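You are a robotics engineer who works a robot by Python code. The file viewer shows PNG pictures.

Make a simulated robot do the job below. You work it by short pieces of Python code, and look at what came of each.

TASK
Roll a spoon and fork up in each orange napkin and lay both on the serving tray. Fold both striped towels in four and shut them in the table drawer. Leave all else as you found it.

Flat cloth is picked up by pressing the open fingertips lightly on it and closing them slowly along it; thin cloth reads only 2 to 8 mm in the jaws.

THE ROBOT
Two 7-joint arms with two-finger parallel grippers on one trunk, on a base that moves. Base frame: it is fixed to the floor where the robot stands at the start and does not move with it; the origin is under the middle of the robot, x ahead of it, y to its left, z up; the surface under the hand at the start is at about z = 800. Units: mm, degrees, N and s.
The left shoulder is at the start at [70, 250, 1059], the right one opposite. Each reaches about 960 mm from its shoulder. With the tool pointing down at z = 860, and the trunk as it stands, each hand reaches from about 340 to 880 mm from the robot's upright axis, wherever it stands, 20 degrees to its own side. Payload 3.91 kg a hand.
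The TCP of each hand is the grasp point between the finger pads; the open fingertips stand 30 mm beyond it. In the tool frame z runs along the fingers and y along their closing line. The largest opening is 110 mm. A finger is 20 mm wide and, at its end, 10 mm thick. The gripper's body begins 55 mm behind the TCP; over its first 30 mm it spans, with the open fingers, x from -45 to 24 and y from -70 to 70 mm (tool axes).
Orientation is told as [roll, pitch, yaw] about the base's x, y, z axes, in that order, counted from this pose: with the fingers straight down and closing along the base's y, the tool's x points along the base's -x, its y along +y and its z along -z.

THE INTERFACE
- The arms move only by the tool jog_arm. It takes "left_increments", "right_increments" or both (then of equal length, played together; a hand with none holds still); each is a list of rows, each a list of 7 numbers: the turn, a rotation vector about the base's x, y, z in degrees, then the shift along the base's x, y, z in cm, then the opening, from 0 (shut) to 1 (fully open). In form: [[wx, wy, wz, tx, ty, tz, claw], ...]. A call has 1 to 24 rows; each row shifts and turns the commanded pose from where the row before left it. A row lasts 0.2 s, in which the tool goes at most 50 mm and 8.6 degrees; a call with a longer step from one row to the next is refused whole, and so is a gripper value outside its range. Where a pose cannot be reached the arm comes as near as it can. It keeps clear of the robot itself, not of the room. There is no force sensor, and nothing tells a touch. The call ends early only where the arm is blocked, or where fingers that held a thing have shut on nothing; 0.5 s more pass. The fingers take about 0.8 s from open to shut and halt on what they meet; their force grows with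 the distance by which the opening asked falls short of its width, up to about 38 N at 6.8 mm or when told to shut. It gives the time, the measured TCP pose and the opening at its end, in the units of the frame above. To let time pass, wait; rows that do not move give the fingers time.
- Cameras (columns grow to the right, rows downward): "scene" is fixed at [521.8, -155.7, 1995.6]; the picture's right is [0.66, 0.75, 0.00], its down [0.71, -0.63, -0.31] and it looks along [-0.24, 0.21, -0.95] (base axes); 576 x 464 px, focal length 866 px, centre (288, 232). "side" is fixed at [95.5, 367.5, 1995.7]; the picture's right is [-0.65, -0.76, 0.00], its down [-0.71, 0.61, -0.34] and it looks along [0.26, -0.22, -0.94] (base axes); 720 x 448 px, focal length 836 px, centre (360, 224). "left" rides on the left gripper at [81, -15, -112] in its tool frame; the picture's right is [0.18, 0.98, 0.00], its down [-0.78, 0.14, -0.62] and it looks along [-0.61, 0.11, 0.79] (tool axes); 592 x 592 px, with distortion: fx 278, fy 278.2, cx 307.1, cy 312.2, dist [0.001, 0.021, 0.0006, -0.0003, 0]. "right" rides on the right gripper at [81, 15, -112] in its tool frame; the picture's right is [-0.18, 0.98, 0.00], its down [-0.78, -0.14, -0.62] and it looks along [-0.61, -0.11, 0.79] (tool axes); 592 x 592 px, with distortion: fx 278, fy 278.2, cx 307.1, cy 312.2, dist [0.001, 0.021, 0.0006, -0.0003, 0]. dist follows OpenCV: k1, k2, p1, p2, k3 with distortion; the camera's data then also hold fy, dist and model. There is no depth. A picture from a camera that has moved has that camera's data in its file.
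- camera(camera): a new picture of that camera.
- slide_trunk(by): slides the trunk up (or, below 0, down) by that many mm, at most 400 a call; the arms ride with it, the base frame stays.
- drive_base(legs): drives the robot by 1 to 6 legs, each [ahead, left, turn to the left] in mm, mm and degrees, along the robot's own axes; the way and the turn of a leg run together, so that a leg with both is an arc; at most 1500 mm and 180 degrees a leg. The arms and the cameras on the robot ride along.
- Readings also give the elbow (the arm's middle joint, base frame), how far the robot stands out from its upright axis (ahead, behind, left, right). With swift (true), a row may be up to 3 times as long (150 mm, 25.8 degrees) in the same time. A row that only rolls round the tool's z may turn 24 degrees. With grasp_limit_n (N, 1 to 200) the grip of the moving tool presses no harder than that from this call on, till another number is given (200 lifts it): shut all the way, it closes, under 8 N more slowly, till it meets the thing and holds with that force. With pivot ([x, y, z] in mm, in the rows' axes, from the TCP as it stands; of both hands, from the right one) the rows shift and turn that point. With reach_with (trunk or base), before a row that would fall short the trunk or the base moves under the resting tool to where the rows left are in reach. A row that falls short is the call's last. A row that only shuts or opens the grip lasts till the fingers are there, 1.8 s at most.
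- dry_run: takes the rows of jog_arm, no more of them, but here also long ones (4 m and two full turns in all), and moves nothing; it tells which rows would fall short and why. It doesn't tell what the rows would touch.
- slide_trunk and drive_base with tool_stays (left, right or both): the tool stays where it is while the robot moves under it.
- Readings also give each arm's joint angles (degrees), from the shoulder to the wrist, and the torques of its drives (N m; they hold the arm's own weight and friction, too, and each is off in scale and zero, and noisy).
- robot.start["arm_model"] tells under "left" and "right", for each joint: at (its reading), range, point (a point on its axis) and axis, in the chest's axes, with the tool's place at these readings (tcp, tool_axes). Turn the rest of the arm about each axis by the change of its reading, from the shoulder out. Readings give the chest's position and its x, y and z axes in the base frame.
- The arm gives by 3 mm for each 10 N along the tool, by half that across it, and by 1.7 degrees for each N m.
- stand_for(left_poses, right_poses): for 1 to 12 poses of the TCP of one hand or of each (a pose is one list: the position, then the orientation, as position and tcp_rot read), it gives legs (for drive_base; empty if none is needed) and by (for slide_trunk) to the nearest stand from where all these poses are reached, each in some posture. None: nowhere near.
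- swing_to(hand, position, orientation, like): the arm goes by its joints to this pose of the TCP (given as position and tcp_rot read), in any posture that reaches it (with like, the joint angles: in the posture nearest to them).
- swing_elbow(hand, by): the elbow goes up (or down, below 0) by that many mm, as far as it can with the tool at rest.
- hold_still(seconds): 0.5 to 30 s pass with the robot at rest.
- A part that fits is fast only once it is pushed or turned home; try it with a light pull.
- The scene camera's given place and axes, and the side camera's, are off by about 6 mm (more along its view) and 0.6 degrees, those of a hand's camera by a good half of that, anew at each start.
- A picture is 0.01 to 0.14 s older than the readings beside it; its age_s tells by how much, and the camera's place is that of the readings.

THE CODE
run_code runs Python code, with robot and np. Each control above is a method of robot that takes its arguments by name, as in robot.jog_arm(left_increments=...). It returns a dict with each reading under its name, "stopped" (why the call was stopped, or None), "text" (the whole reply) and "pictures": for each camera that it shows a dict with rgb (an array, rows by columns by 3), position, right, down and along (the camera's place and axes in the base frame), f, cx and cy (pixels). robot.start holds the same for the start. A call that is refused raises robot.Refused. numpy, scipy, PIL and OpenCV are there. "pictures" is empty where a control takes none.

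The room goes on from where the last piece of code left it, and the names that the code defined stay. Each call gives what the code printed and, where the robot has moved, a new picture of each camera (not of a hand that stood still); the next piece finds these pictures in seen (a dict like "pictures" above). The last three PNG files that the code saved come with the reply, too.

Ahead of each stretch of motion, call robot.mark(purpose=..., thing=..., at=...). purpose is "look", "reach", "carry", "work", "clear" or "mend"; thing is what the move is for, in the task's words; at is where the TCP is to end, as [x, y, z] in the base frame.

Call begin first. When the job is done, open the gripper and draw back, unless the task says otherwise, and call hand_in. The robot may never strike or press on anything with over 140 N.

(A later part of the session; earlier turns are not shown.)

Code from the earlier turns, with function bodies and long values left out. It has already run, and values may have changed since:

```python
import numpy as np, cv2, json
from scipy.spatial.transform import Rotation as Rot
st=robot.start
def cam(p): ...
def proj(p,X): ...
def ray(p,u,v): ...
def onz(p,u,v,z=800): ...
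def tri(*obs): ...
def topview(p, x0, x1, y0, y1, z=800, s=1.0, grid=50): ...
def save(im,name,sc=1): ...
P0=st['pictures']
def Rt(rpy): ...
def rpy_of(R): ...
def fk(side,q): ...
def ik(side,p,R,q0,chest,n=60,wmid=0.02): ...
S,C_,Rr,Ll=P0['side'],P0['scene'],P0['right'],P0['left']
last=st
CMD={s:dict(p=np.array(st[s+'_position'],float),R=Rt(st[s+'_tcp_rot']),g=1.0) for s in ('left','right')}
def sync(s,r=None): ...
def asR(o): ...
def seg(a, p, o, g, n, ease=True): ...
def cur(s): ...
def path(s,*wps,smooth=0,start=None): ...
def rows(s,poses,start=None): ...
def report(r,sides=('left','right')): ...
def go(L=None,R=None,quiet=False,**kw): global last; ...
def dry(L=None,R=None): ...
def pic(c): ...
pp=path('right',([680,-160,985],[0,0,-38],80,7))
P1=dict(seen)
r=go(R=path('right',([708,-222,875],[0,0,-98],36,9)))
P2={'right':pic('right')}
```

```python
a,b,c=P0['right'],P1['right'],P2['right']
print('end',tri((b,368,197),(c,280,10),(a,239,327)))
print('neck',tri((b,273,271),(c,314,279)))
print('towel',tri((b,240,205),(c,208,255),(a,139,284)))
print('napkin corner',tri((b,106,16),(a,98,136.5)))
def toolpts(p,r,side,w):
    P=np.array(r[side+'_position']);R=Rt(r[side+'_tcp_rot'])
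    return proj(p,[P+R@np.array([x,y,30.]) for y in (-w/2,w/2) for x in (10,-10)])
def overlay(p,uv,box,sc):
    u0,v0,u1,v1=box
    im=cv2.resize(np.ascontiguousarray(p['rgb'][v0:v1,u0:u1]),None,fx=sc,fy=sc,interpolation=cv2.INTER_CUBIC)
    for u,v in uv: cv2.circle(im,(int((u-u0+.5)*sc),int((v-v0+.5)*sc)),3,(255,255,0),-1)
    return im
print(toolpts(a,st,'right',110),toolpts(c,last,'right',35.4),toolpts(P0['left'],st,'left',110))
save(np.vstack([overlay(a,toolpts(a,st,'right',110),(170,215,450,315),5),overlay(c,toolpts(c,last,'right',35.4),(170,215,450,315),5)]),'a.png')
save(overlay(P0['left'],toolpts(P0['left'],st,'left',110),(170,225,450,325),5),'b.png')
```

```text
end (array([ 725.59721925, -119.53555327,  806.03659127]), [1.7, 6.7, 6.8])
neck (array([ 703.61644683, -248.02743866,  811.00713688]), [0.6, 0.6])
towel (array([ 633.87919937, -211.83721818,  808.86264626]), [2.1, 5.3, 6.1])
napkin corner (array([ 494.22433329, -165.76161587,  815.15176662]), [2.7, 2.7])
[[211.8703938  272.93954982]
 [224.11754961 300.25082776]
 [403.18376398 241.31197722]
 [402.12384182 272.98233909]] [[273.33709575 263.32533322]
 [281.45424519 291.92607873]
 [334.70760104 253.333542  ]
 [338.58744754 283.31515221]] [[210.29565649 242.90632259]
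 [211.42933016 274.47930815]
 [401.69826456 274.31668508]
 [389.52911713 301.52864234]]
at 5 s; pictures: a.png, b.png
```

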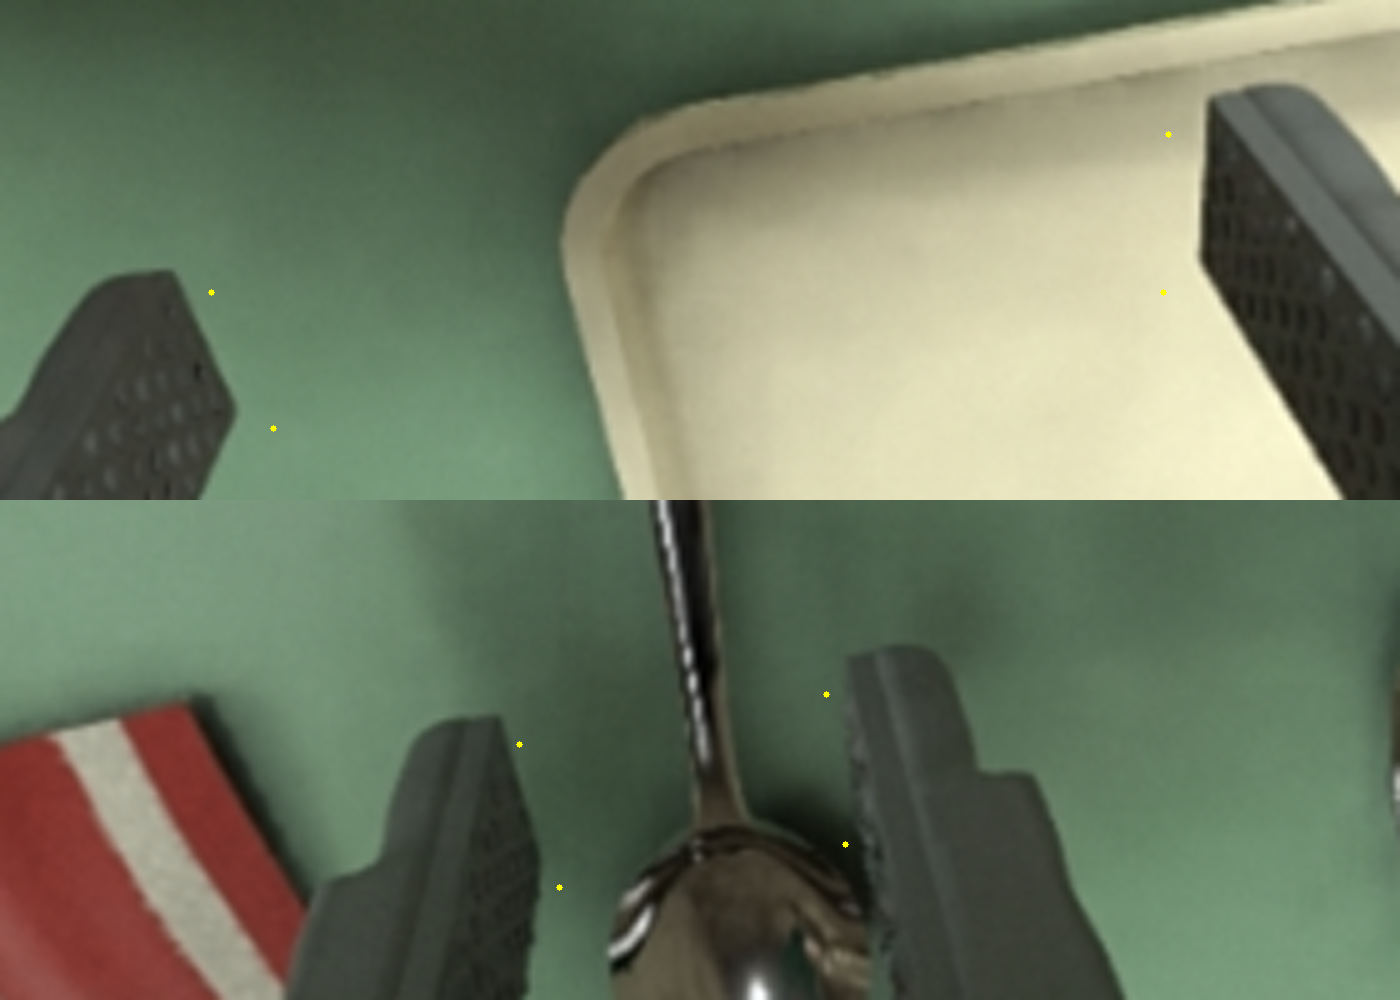

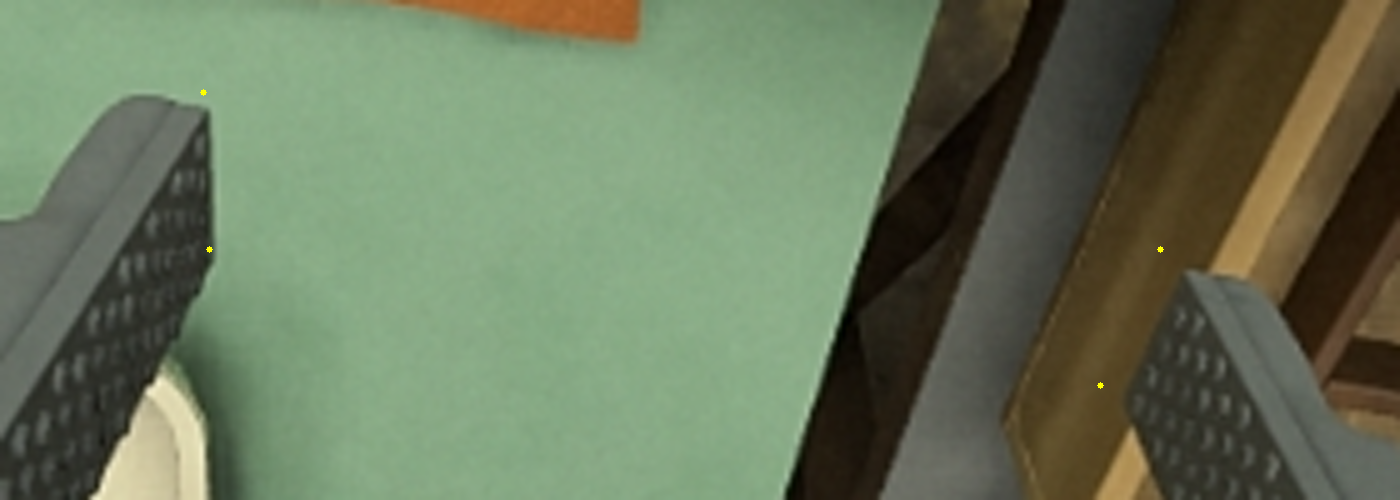

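```python
from scipy.optimize import least_squares
CAL={k:np.zeros(6) for k in ('left','right','scene','side')}
def corr(p,d):
    C,R,K,_=cam(p)
    U,_,Vt=np.linalg.svd(R);R=U@Vt
    q=dict(p);q['position']=C+R.T@d[:3]
    R2=Rot.from_rotvec(np.radians(d[3:])).as_matrix()@R
    q['right'],q['down'],q['along']=R2;return q
def zpx(x,y,u0,v0,sc): return (u0+x/sc-.5,v0+y/sc-.5)
tips=[('right',a,st,110,[zpx(172,270,170,215,5),zpx(237,409,170,215,5),zpx(1209,97,170,215,5),zpx(1200,262,170,215,5)]),
      ('right',c,last,35.4,[zpx(499,216,170,215,5),zpx(540,360,170,215,5),zpx(846,157,170,215,5),None]),
      ('left',P0['left'],st,110,[zpx(209,109,170,225,5),zpx(215,261,170,225,5),zpx(1187,271,170,225,5),zpx(1125,409,170,225,5)])]
FE={'Anr':(1,[('side',S,416.5,352.5),('scene',C_,308,209)]),
'Afr':(1,[('side',S,300.5,207),('scene',C_,439,357),('right',a,483.5,52.5),('left',Ll,41,180.5)]),
'Bfl':(1,[('side',S,314,194),('scene',C_,424,373),('right',a,440.5,69),('left',Ll,10,175.5)]),
'Bnl':(1,[('side',S,432,337),('scene',C_,295,224)]),
'Bnr':(1,[('side',S,571,223),('scene',C_,141,346)]),
'Bfr':(1,[('side',S,452,92.5),('right',a,97.5,136),('right',b,106,16)]),
'Afl':(1,[('side',S,147.5,319.5),('left',Ll,297,232.5)]),
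'tow':(0,[('right',b,240,204.5),('right',c,207.5,255),('right',a,139,284),('side',S,415.5,20)]),
'end':(0,[('right',b,367.5,197),('right',c,280,10),('right',a,238.5,327.5)]),
'neck':(0,[('right',b,273,271),('right',c,314,279)])}
names=list(FE);cn=list(CAL)
X0=np.array([tri(*[(p,u,v) for _,p,u,v in FE[n][1]])[0] for n in names])
def res(x):
    D={k:x[6*i:6*i+6] for i,k in enumerate(cn)};dw,zt,dz=x[24:27];X=x[27:].reshape(-1,3);e=[]
    for k in cn:
        s=0.55 if k in('left','right') else 1
        e+=list(D[k][:3]/(4.5*s))+list(D[k][3:]/(0.45*s))
    e+=[dw/2,(zt-801)/8,dz/1]
    for k,p,r,w,obs in tips:
        P=np.array(r[k+'_position']);R=Rt(r[k+'_tcp_rot'])
        uv=proj(corr(p,D[k]),[P+R@np.array([xx,y,30.+dz]) for y in (-(w+dw)/2,(w+dw)/2) for xx in (10,-10)])
        for o,m in zip(obs,uv):
            if o: e+=list((m-o)/0.7)
    for n,Xi in zip(names,X):
        if FE[n][0]: e.append((Xi[2]-zt)/0.7)
        for k,p,u,v in FE[n][1]: e+=list((proj(corr(p,D[k]),Xi)[0]-[u,v])/(1.2 if k in('left','right') else 0.7))
    return np.array(e)
so=least_squares(res,np.r_[np.zeros(24),0,801,0,X0.ravel()])
x=so.x
for i,k in enumerate(cn): CAL[k]=x[6*i:6*i+6];print(k,CAL[k].round(2))
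print(x[24:27],so.cost,np.abs(so.fun).max())
for n,Xi in zip(names,x[27:].reshape(-1,3)):print(n,Xi.round(1))
def cp(k,p=None): return corr(p if p is not None else pic(k),CAL[k])
save(topview(cp('right',c),630,850,-380,-100,z=808,s=4,grid=20),'a.png')
```

```text
left [-0.58 -1.05 -0.84 -0.24  0.39  0.25]
right [-1.22  1.23  7.73  0.41 -0.48 -0.11]
scene [ 0.24  0.65 -2.43 -0.   -0.06 -0.05]
side [-0.76  0.84 -3.2  -0.04  0.05  0.39]
[ 2.74933511e+00  8.03261857e+02 -6.12694593e-01] 25.17891181752659 3.121585761144149
Anr [220.8 152.7 803.1]
Afr [503.5 141.1 803.4]
Bfl [506.  111.4 803.1]
Bnl [224.4 121.8 803.2]
Bnr [ 217.6 -157.7  803.3]
Bfr [ 500.3 -170.8  803.5]
Afl [510.6 421.8 803.3]
tow [ 638.5 -212.7  809.2]
end [ 728.2 -122.6  806.7]
neck [ 704.9 -243.9  825.1]
at 5 s; pictures: a.png
```

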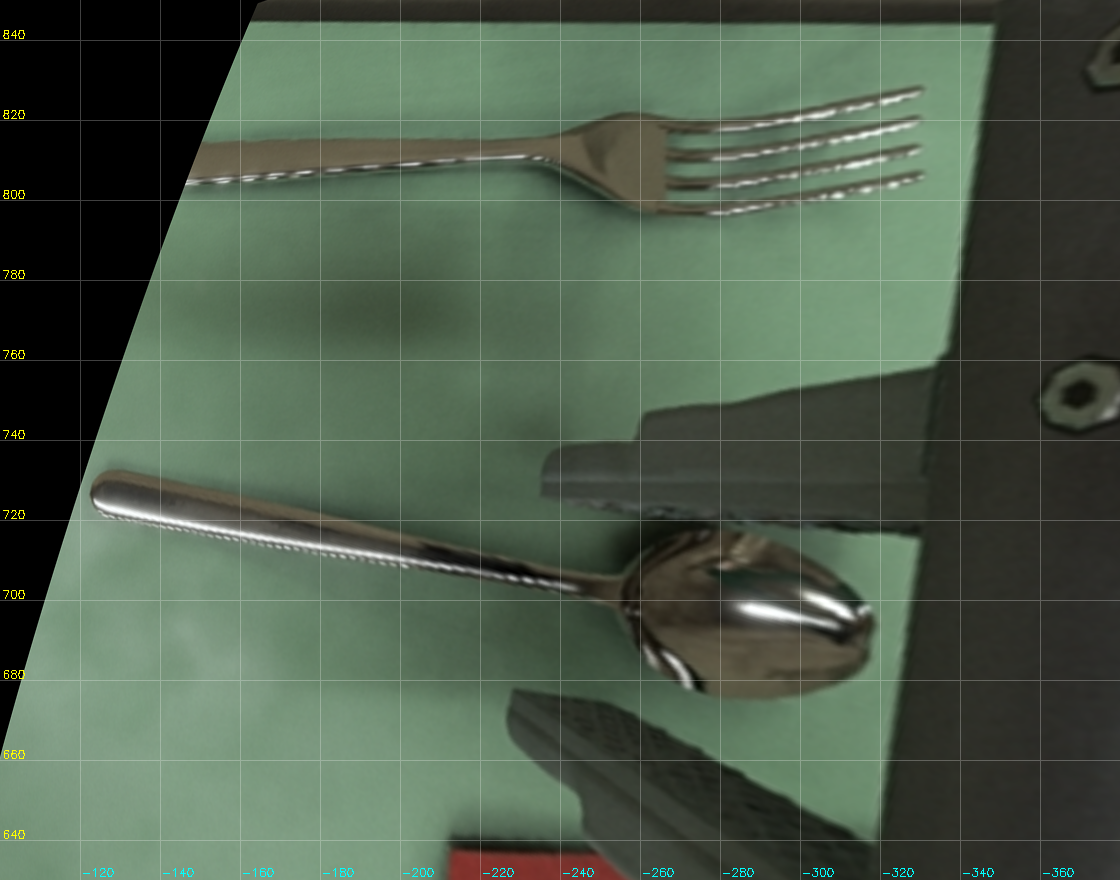

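```python
robot.mark(purpose='reach',thing='spoon',at=[710,-219,834])
r=go(R=path('right',([710,-219,834],[0,0,-100.3],26,4)))
print(r['right_joint torques'])
r=go(R=path('right',(None,None,0,1)),grasp_limit_n=22)
save(pic('right')['rgb'],'a.png')
robot.mark(purpose='carry',thing='spoon',at=[421,-29,850])
if r['right_gripper_width']>2:
    r=go(R=path('right',([690,-205,895],None,None,3),([470,-60,895],[0,0,-92],None,8),([421,-29,852],[0,0,-91.5],None,3),smooth=2))
```

```text
t 6.6 stopped None base [-0.2, -0.6, 0.2] chest z 1058.3
  right [ 708.5 -219.9  834.9] [ 0.000e+00 -1.000e-01 -1.003e+02] w 25.5 err [-1.5 -0.9  0.9] q [ 89.  33. -93.  75. -90.  86. -38.]
[22.17, 1.67, 13.65, -0.6, -0.12, -0.24, 0.13]
t 8.2 stopped None base [-0.2, -0.6, 0.2] chest z 1058.3
  right [ 708.5 -220.1  835.3] [   0.     0.  -100.3] w 6.0 err [-1.5 -1.1  1.3] q [ 89.  33. -93.  75. -90.  86. -38.]
t 11.6 stopped None base [-0.2, -0.6, 0.2] chest z 1057.8
  right [419.2 -29.7 853. ] [  0.1   0.  -91.3] w 6.0 err [-1.8 -0.7  1. ] q [ 92.  25. -94. 122. -91.  86.   8.]
at 12 s; pictures: scene, right, side, a.png
```

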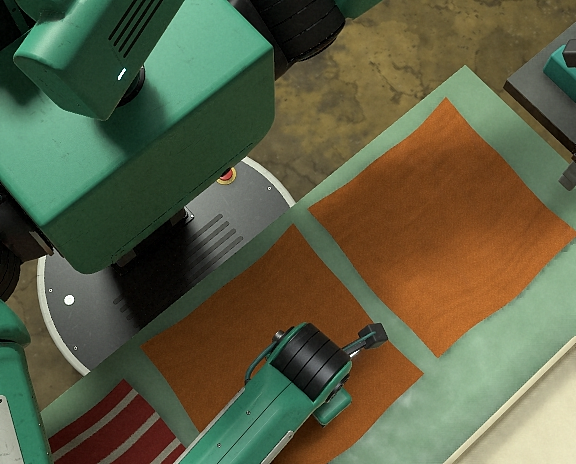

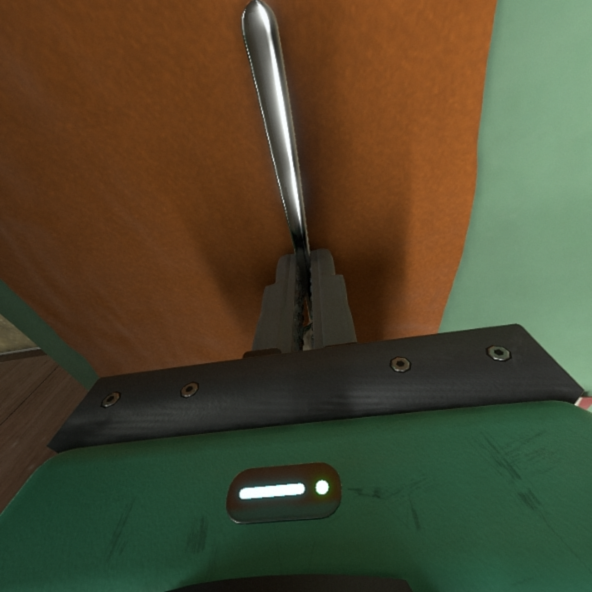

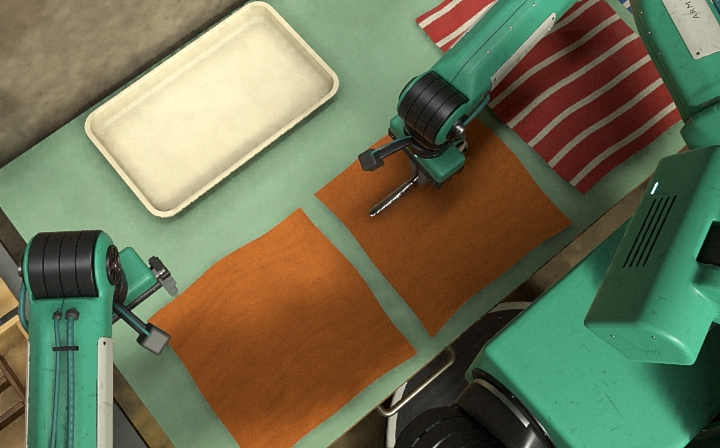

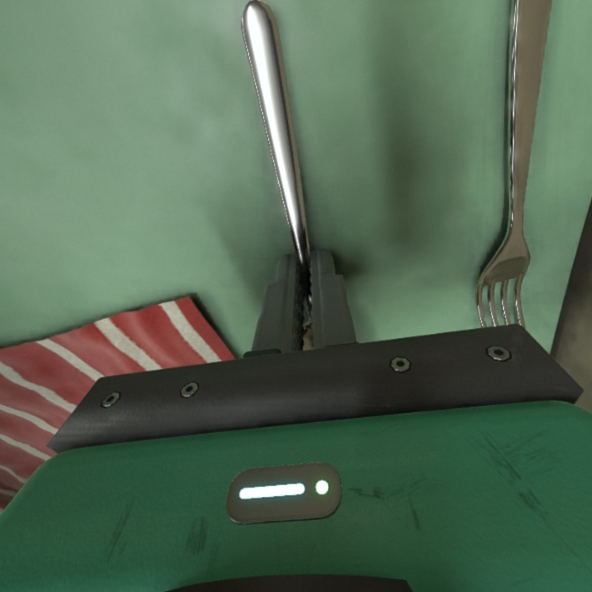

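```python
np.set_printoptions(suppress=True,linewidth=160)
r=go(R=path('right',([421,-29,837],None,None,2),(None,None,22,2)),quiet=True)
robot.mark(purpose='reach',thing='fork',at=[809,-212,868])
pp=path('right',([425,-31,890],None,28,2),([780,-200,900],[0,0,-90],32,10),([810,-212,868],None,None,2),smooth=2)
r=go(R=pp)
c2=cp('right')
save(topview(c2,740,860,-360,-100,z=812,s=4,grid=20),'a.png')
save(topview(cp('side'),200,560,-200,150,z=808,s=3,grid=50),'b.png')
```

```text
t 16.1 stopped None base [-0.6, -0.6, 0.2] chest z 1058.6
  right [ 805.3 -211.4  871.5] [  1.3  -0.1 -90.5] w 30.9 err [-4.7  0.6  3.5] q [ 91.  18. -92.  43. -88.  88. -64.]
at 16 s; pictures: scene, right, side, a.png, b.png
```

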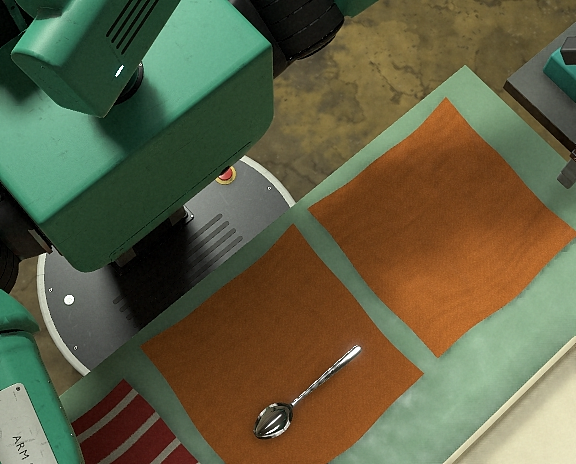

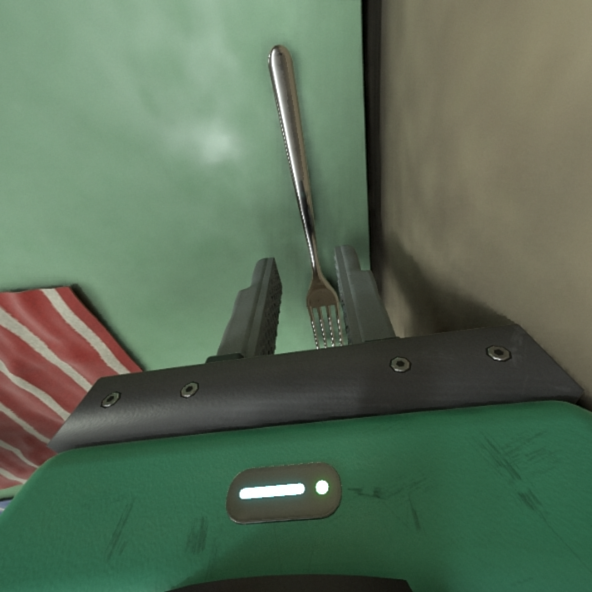

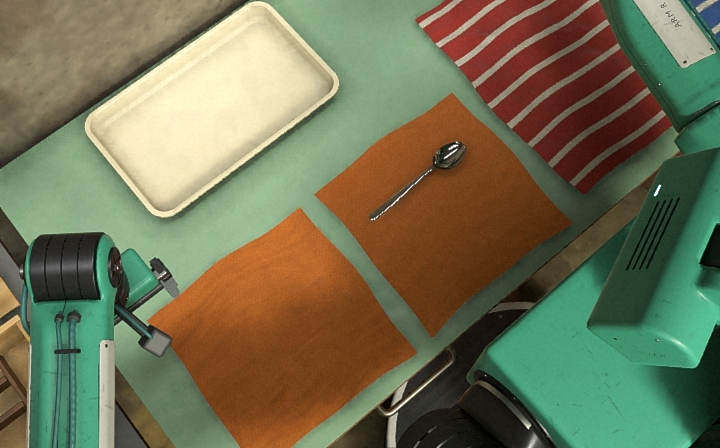

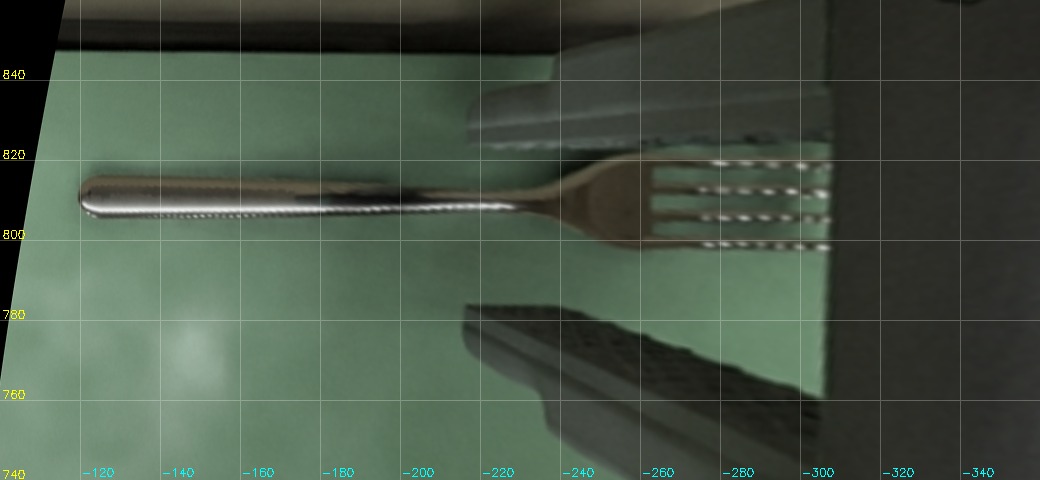

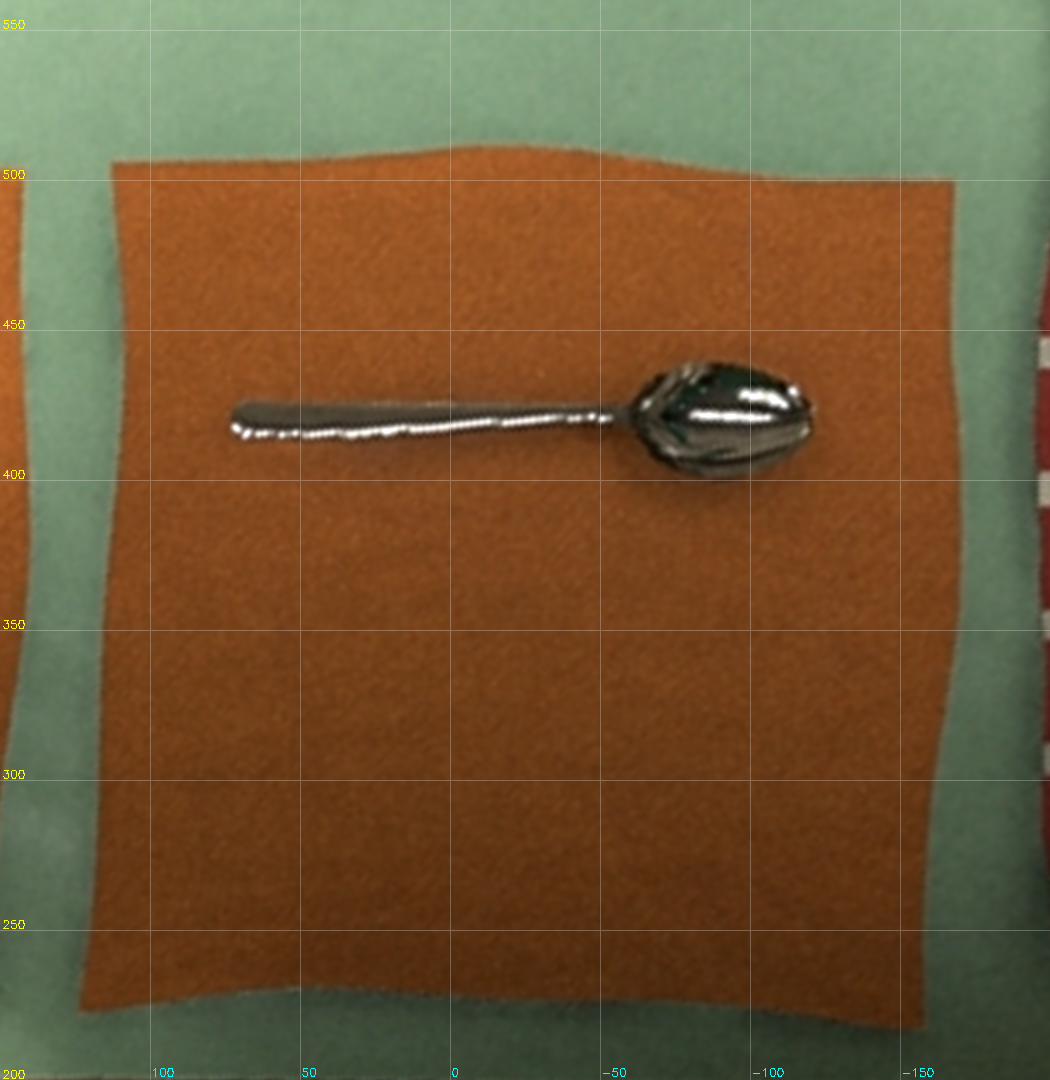

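```python
print(last['text'])
q=np.array(last['right_joint angles']);x_,R_,pts,axs=fk('right',q)
print((pts+last['chest position']).round(0))
save(cp('right')['rgb'],'a.png',2)
```

```text
time: 16.1
left_position: [457.5, 427.9, 1024.1]
left_tcp_rot: [0.4, -0.2, 0.0]
left_gripper_width: 110.1
left_joint angles: [142.5, 74.3, -125.2, 114.4, 107.6, -99.3, 37.3]
left_joint torques: [11.17, -15.07, 9.06, -2.97, -0.02, 0.07, -0.04]
left_elbow: [154.1, 631.0, 1149.9]
right_position: [805.3, -211.4, 871.5]
right_tcp_rot: [1.3, -0.1, -90.5]
right_gripper_width: 30.9
right_joint angles: [91.1, 17.7, -92.4, 43.1, -88.3, 88.1, -64.2]
right_joint torques: [23.29, 3.91, 7.29, -3.05, -1.41, -2.21, -0.15]
right_elbow: [455.9, -353.2, 1066.0]
right joints allow a turn about the tool's z of: [240.0, -100.0]
trunk travel left (down, up): [-494.0, 446.0]
robot x, y, heading: [-0.6, -0.6, 0.2]
stands out: [860.0, 290.0, 710.0, 420.0]
chest position: [0.8, 1.6, 1058.6]
chest axes: [[1.0, -0.0003, -0.0011], [0.0003, 1.0, -0.0016], [0.0011, 0.0016, 1.0]]
[[  67. -174. 1059.]
 [  67. -250. 1059.]
 [ 181. -286. 1061.]
 [ 454. -353. 1067.]
 [ 570. -320. 1067.]
 [ 797. -212. 1065.]
 [ 798. -212. 1010.]]
at 16 s; pictures: a.png
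```

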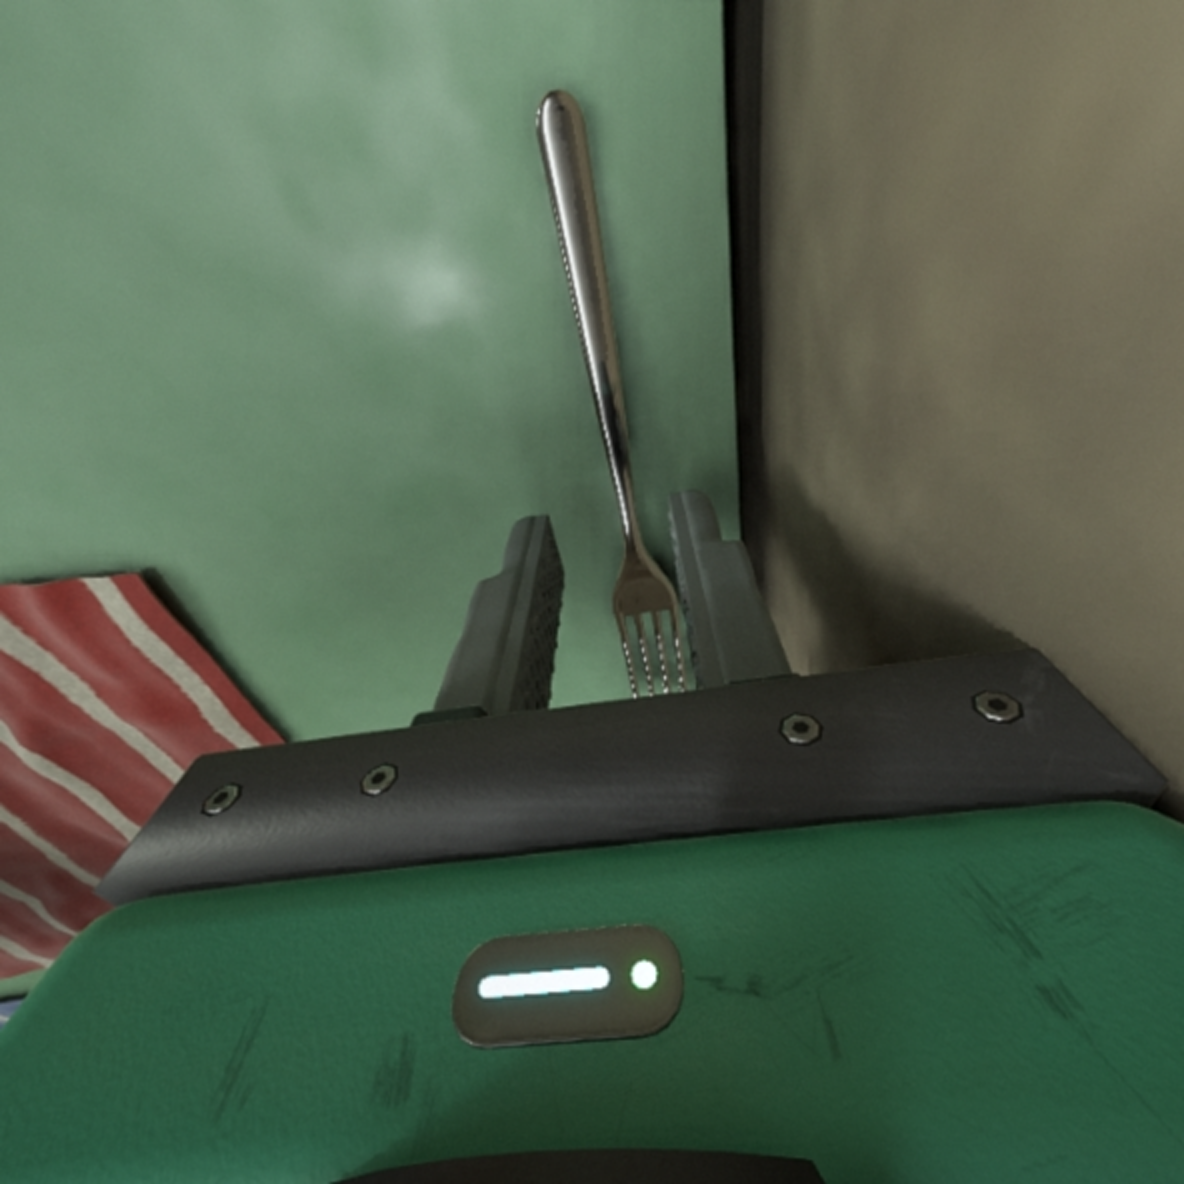

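```python
def Rtilt(yaw,th=0,side=0):
    # th>0: fingers point away from the robot (+x); side>0: fingers point to +y
    return Rot.from_euler('y',-th,degrees=True).as_matrix()@Rot.from_euler('x',side,degrees=True).as_matrix()@Rt([0,0,yaw])
def T(tip,R,g,n): return (np.array(tip,float)-30*R[:,2],R,g,n)
Rf=Rtilt(-90,13)
robot.mark(purpose='mend',thing='fork',at=[795,-212,866])
pp=path('right',([797,-212,866],Rtilt(-90,8),24,2),T([811,-211,805.5],Rf,19,4),smooth=1)
r=go(R=pp)
print(r['right_joint torques'])
robot.mark(purpose='reach',thing='fork',at=list(CMD['right']['p']))
r=go(R=path('right',(None,None,0,1)))
print(r['right_joint torques'])
```

```text
t 17.5 stopped None base [-0.2, -0.6, 0.2] chest z 1058.2
  right [ 802.9 -211.9  836.5] [ 13.   -0.1 -90.2] w 19.8 err [-1.4 -0.9  1.8] q [ 89.  25. -94.  60. -96.  75. -54.]
[23.28, 2.33, 11.4, -0.95, -0.41, -0.52, 0.2]
t 18.6 stopped None base [-0.2, -0.6, 0.2] chest z 1058.1
  right [ 802.8 -211.6  835.3] [ 12.8  -0.2 -90.2] w 6.6 err [-1.5 -0.6  0.6] q [ 89.  25. -94.  60. -96.  75. -54.]
[24.05, 2.63, 11.94, -0.67, -0.26, -0.47, 0.18]
at 19 s; pictures: scene, right, side
```

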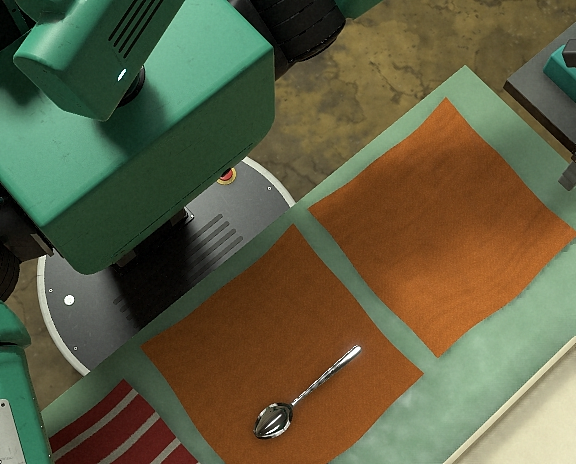

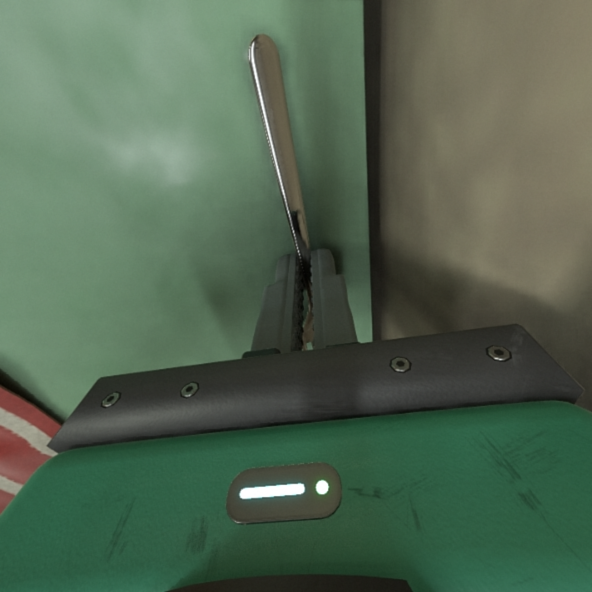

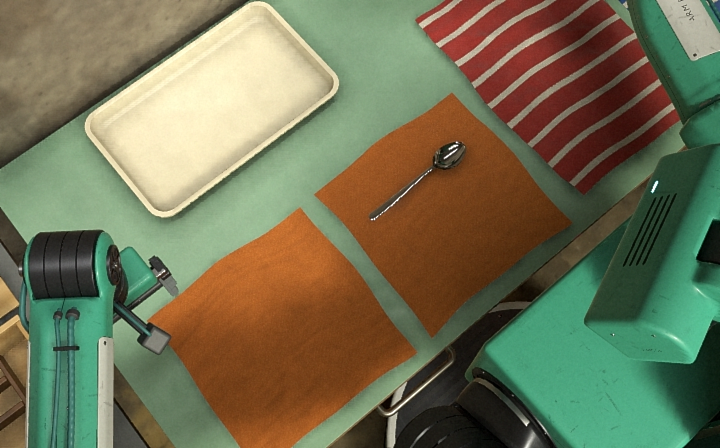

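```python
Rg=Rtilt(-90.5,9)
robot.mark(purpose='carry',thing='fork',at=[417,-26,855])
r=go(R=path('right',T([780,-200,865],Rf,None,3),T([470,-50,868],Rg,None,9),T([422,-25,828],Rg,None,3),smooth=2))
save(topview(cp('side'),330,530,-200,150,z=815,s=4,grid=50),'b.png')
save(topview(cp('scene'),330,530,-200,150,z=815,s=4,grid=50),'c.png')
```

```text
t 22.1 stopped None base [-0.2, -0.6, 0.2] chest z 1058.5
  right [416.1 -26.1 858.5] [  9.    0.2 -90.5] w 6.6 err [-1.2 -1.1  0.9] q [ 94.  24. -96. 126. -99.  86.  14.]
at 22 s; pictures: scene, right, side, b.png, c.png
```

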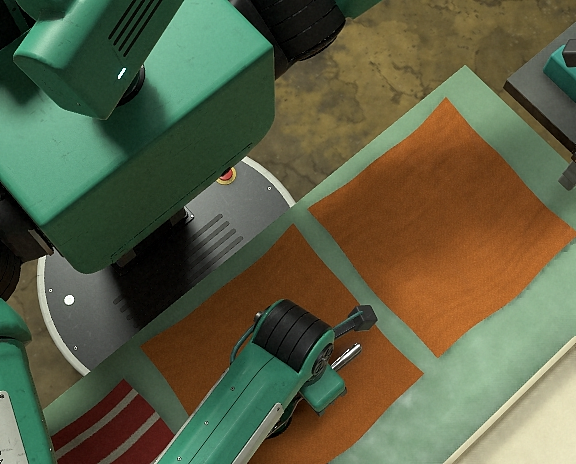

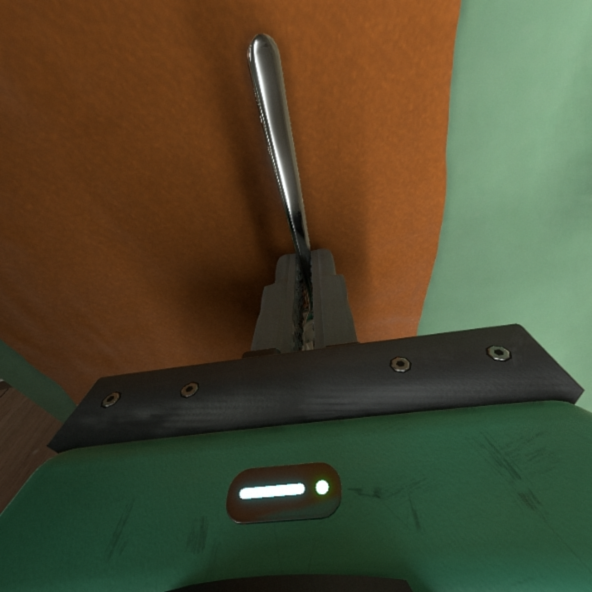

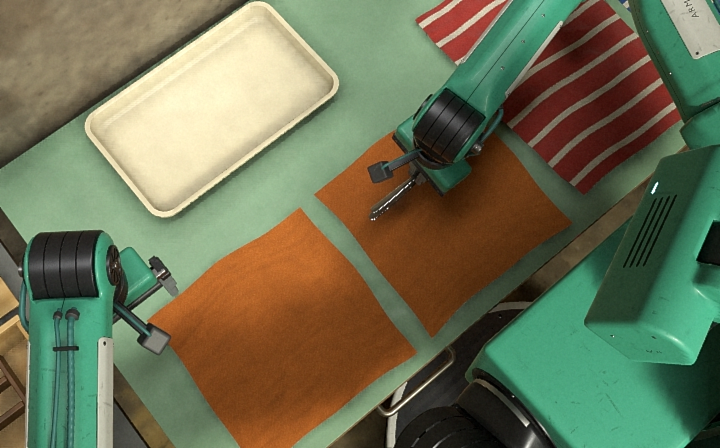

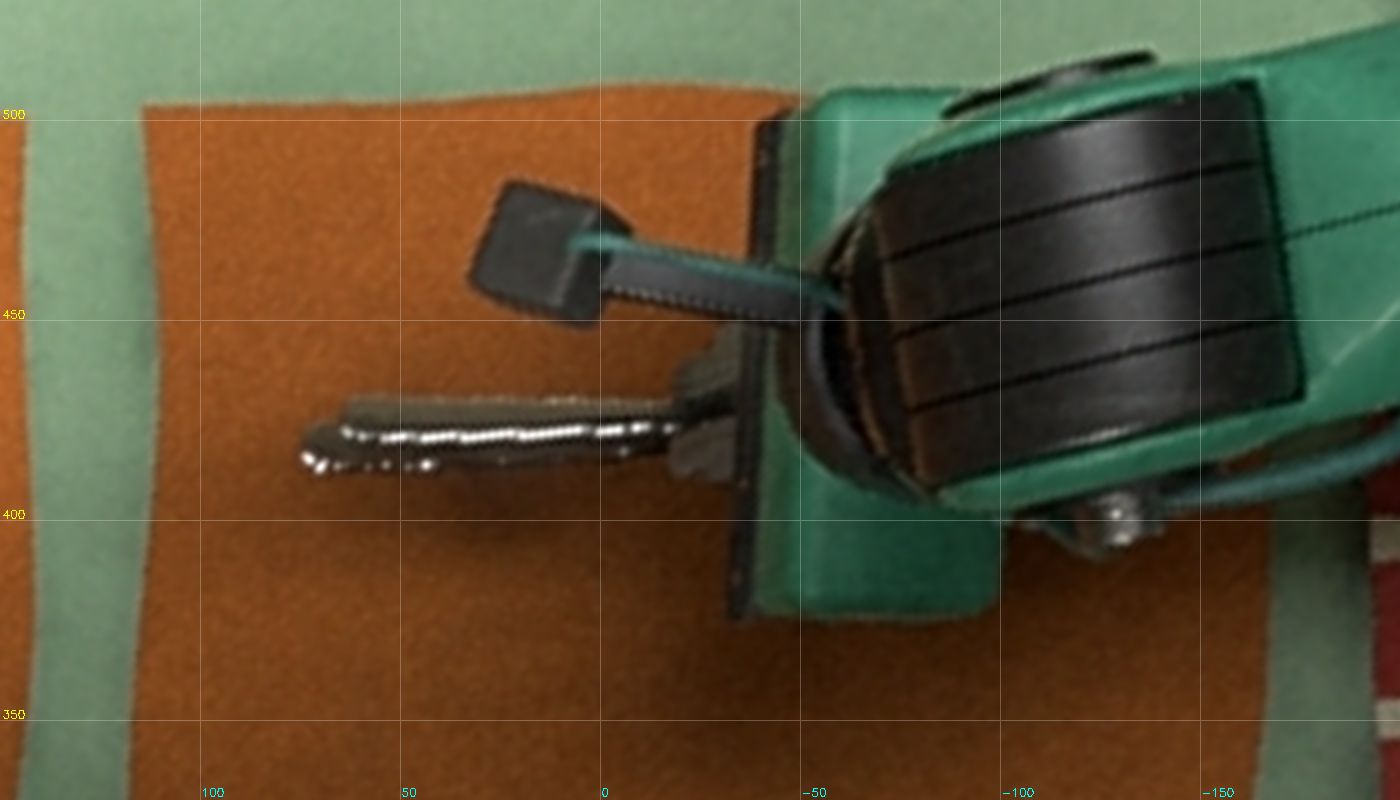

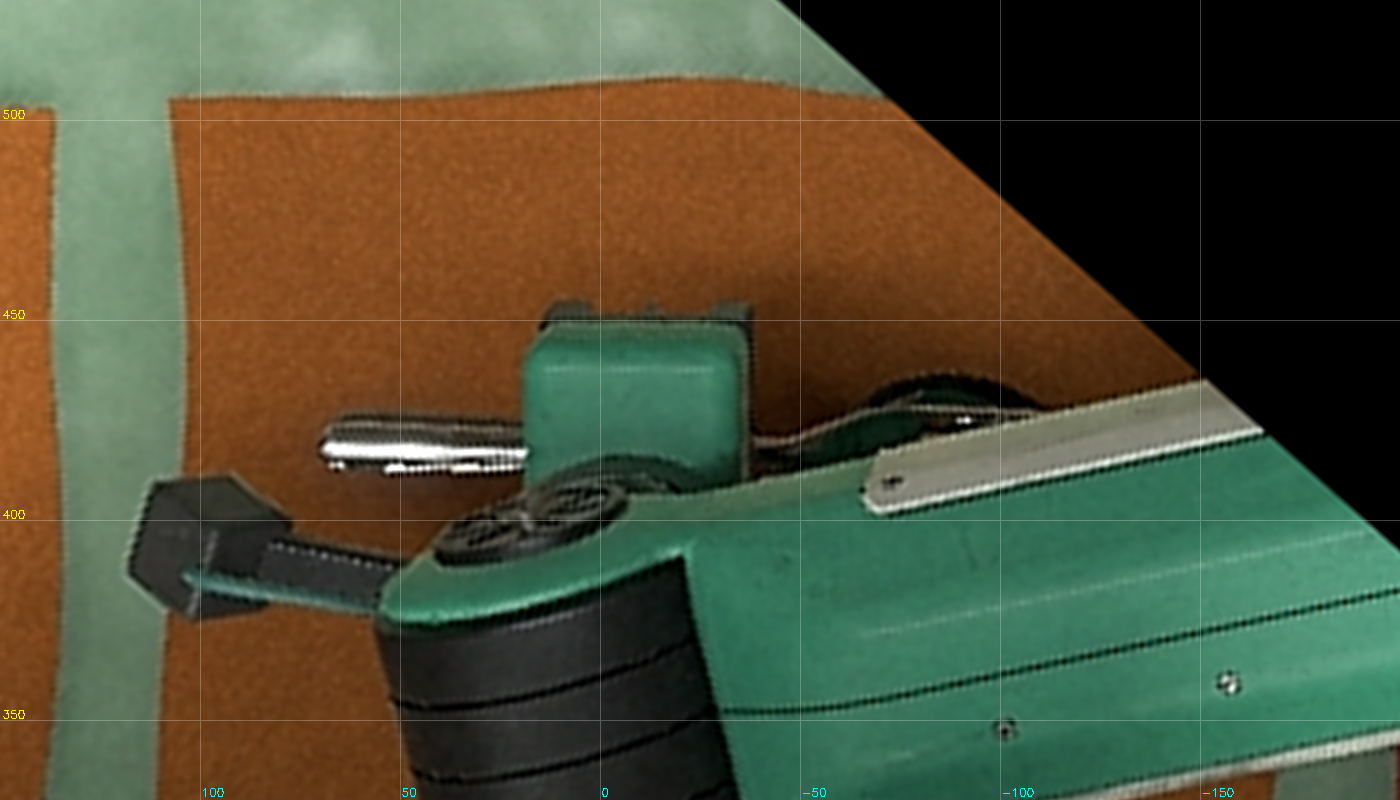

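```python
r=go(R=path('right',T([421.5,-25,817.5],Rg,None,2),(None,None,20,2)),quiet=True)
robot.mark(purpose='reach',thing='second spoon',at=[735,-530,925])
pp=path('right',T([425,-30,875],Rg,26,2),T([742,-530,895],Rtilt(-90,13),32,16),smooth=2)
dry(R=pp)
r=go(R=pp)
c3=cp('right')
save(topview(c3,600,880,-760,-400,z=808,s=3.5,grid=20),'a.png')
save(topview(cp('side'),330,530,-200,150,z=815,s=4,grid=50),'b.png')
```

```text
every row is in reach
t 27.7 stopped None base [-0.2, -0.6, 0.2] chest z 1057.3
  right [ 734.3 -531.1  924.7] [ 12.8  -0.3 -89.9] w 32.4 err [-1.  -1.1  0.5] q [ 96.  54. -92.  62. -90.  82. -82.]
at 28 s; pictures: scene, right, side, a.png, b.png
```

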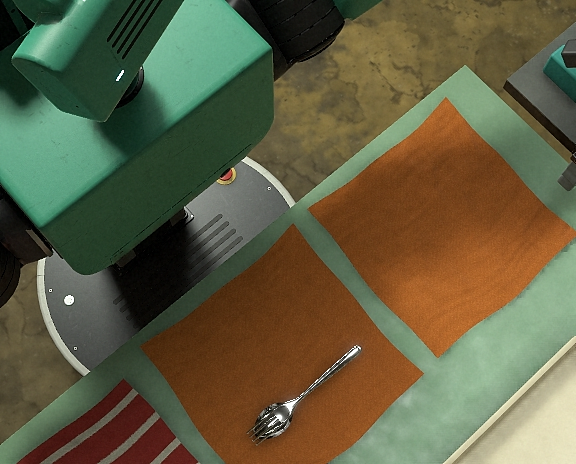

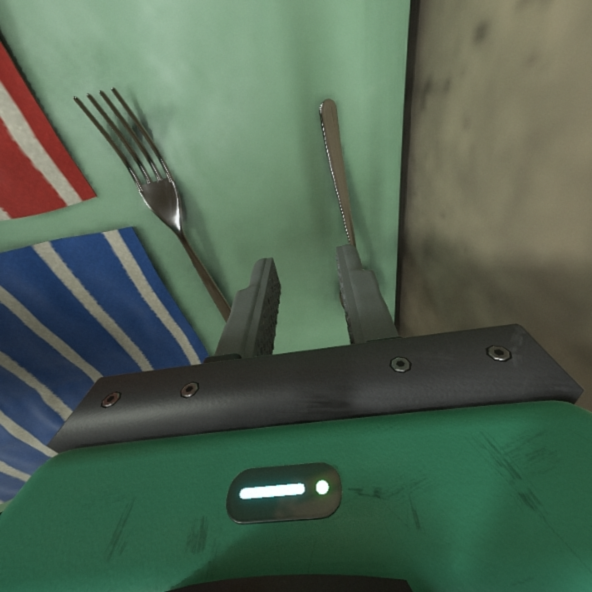

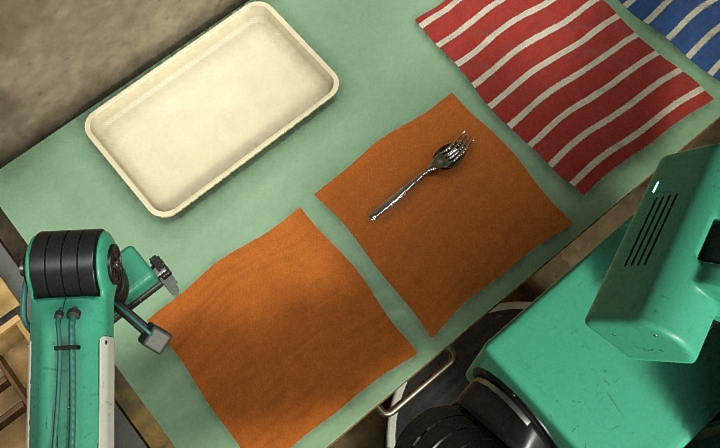

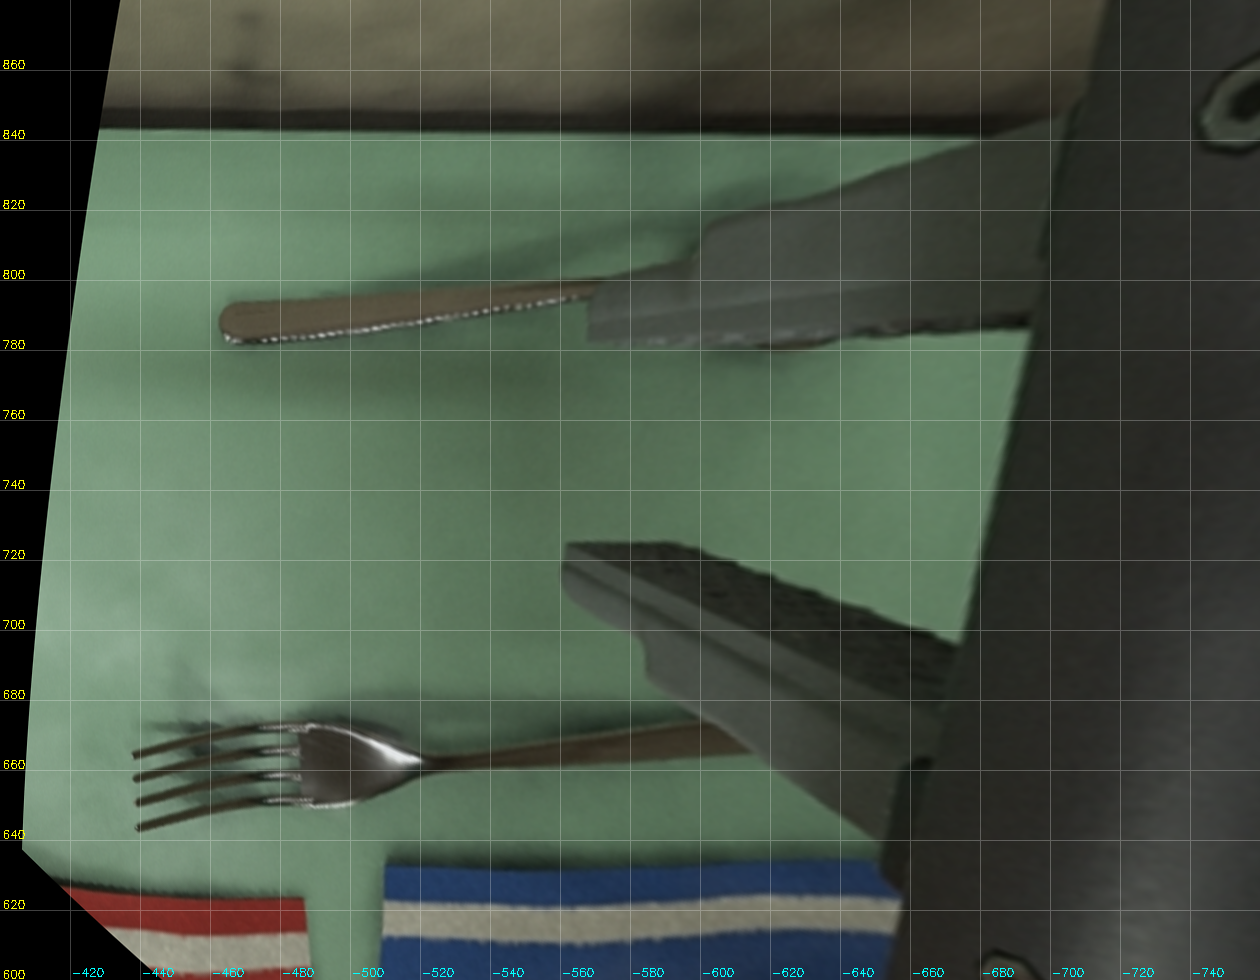

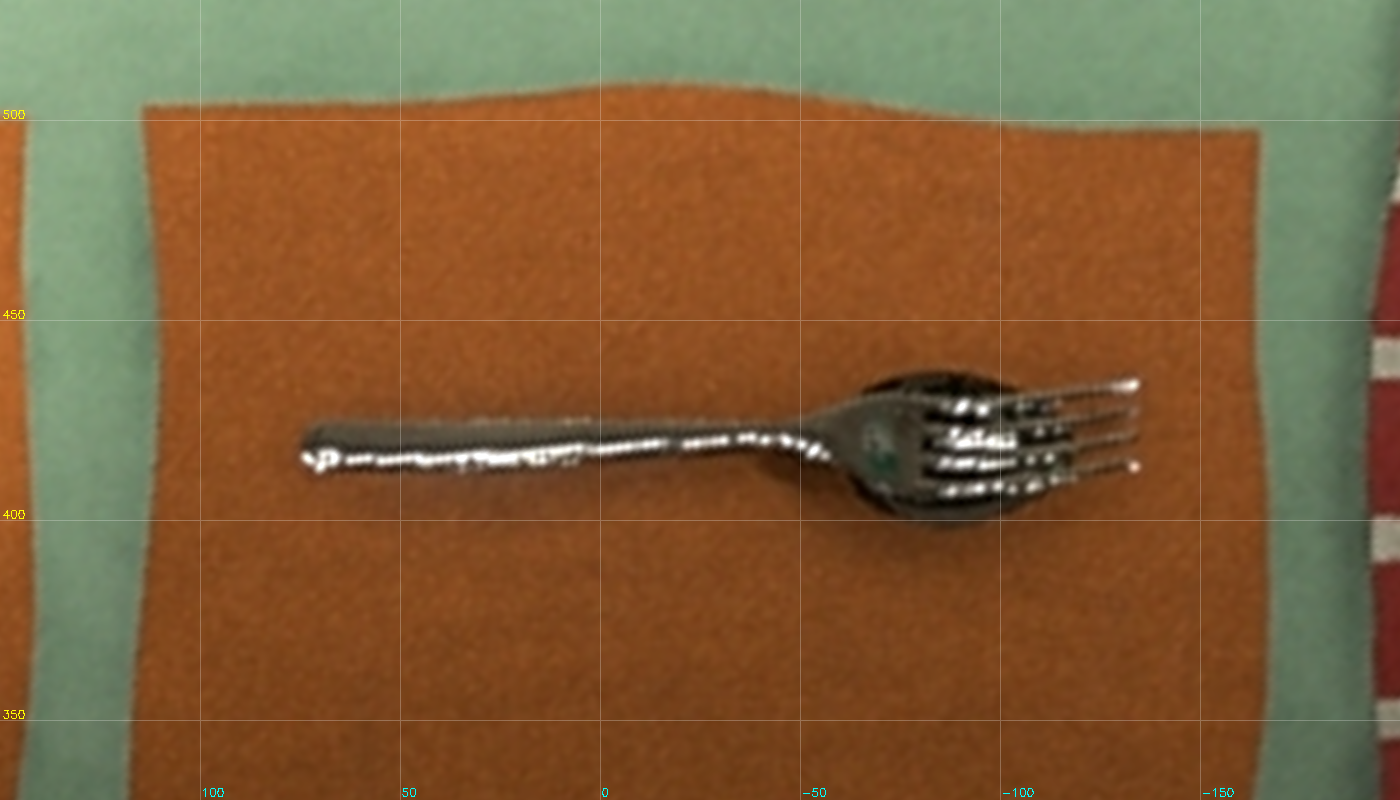

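```python
Rf=Rtilt(-86,13)
pp=path('right',T([792,-558,840],Rf,24,3),T([796.5,-560,805.5],Rf,20,3),smooth=1)
d=dry(R=pp)
if 'every row' in d['text']:
    robot.mark(purpose='reach',thing='second spoon',at=list(pp[-1][0]))
    r=go(R=pp)
    save(cp('right')['rgb'],'a.png')
    r=go(R=path('right',(None,None,0,1)))
    print(r['right_joint torques'])
```

```text
every row is in reach
t 29.5 stopped None base [-0.2, -0.6, 0.2] chest z 1057.4
  right [ 789.  -560.7  836. ] [ 12.7  -1.1 -86.2] w 19.5 err [-0.8 -0.7  1.3] q [ 87.  43. -91.  37. -88.  74. -99.]
t 31.0 stopped None base [-0.2, -0.6, 0.2] chest z 1057.3
  right [ 789.1 -561.   835.3] [ 12.9  -1.  -86.1] w 6.0 err [-0.7 -1.   0.6] q [  87.   43.  -91.   38.  -88.   74. -100.]
[21.06, 2.17, 8.15, -0.58, 0.02, -0.46, 0.13]
at 31 s; pictures: scene, right, side, a.png
```

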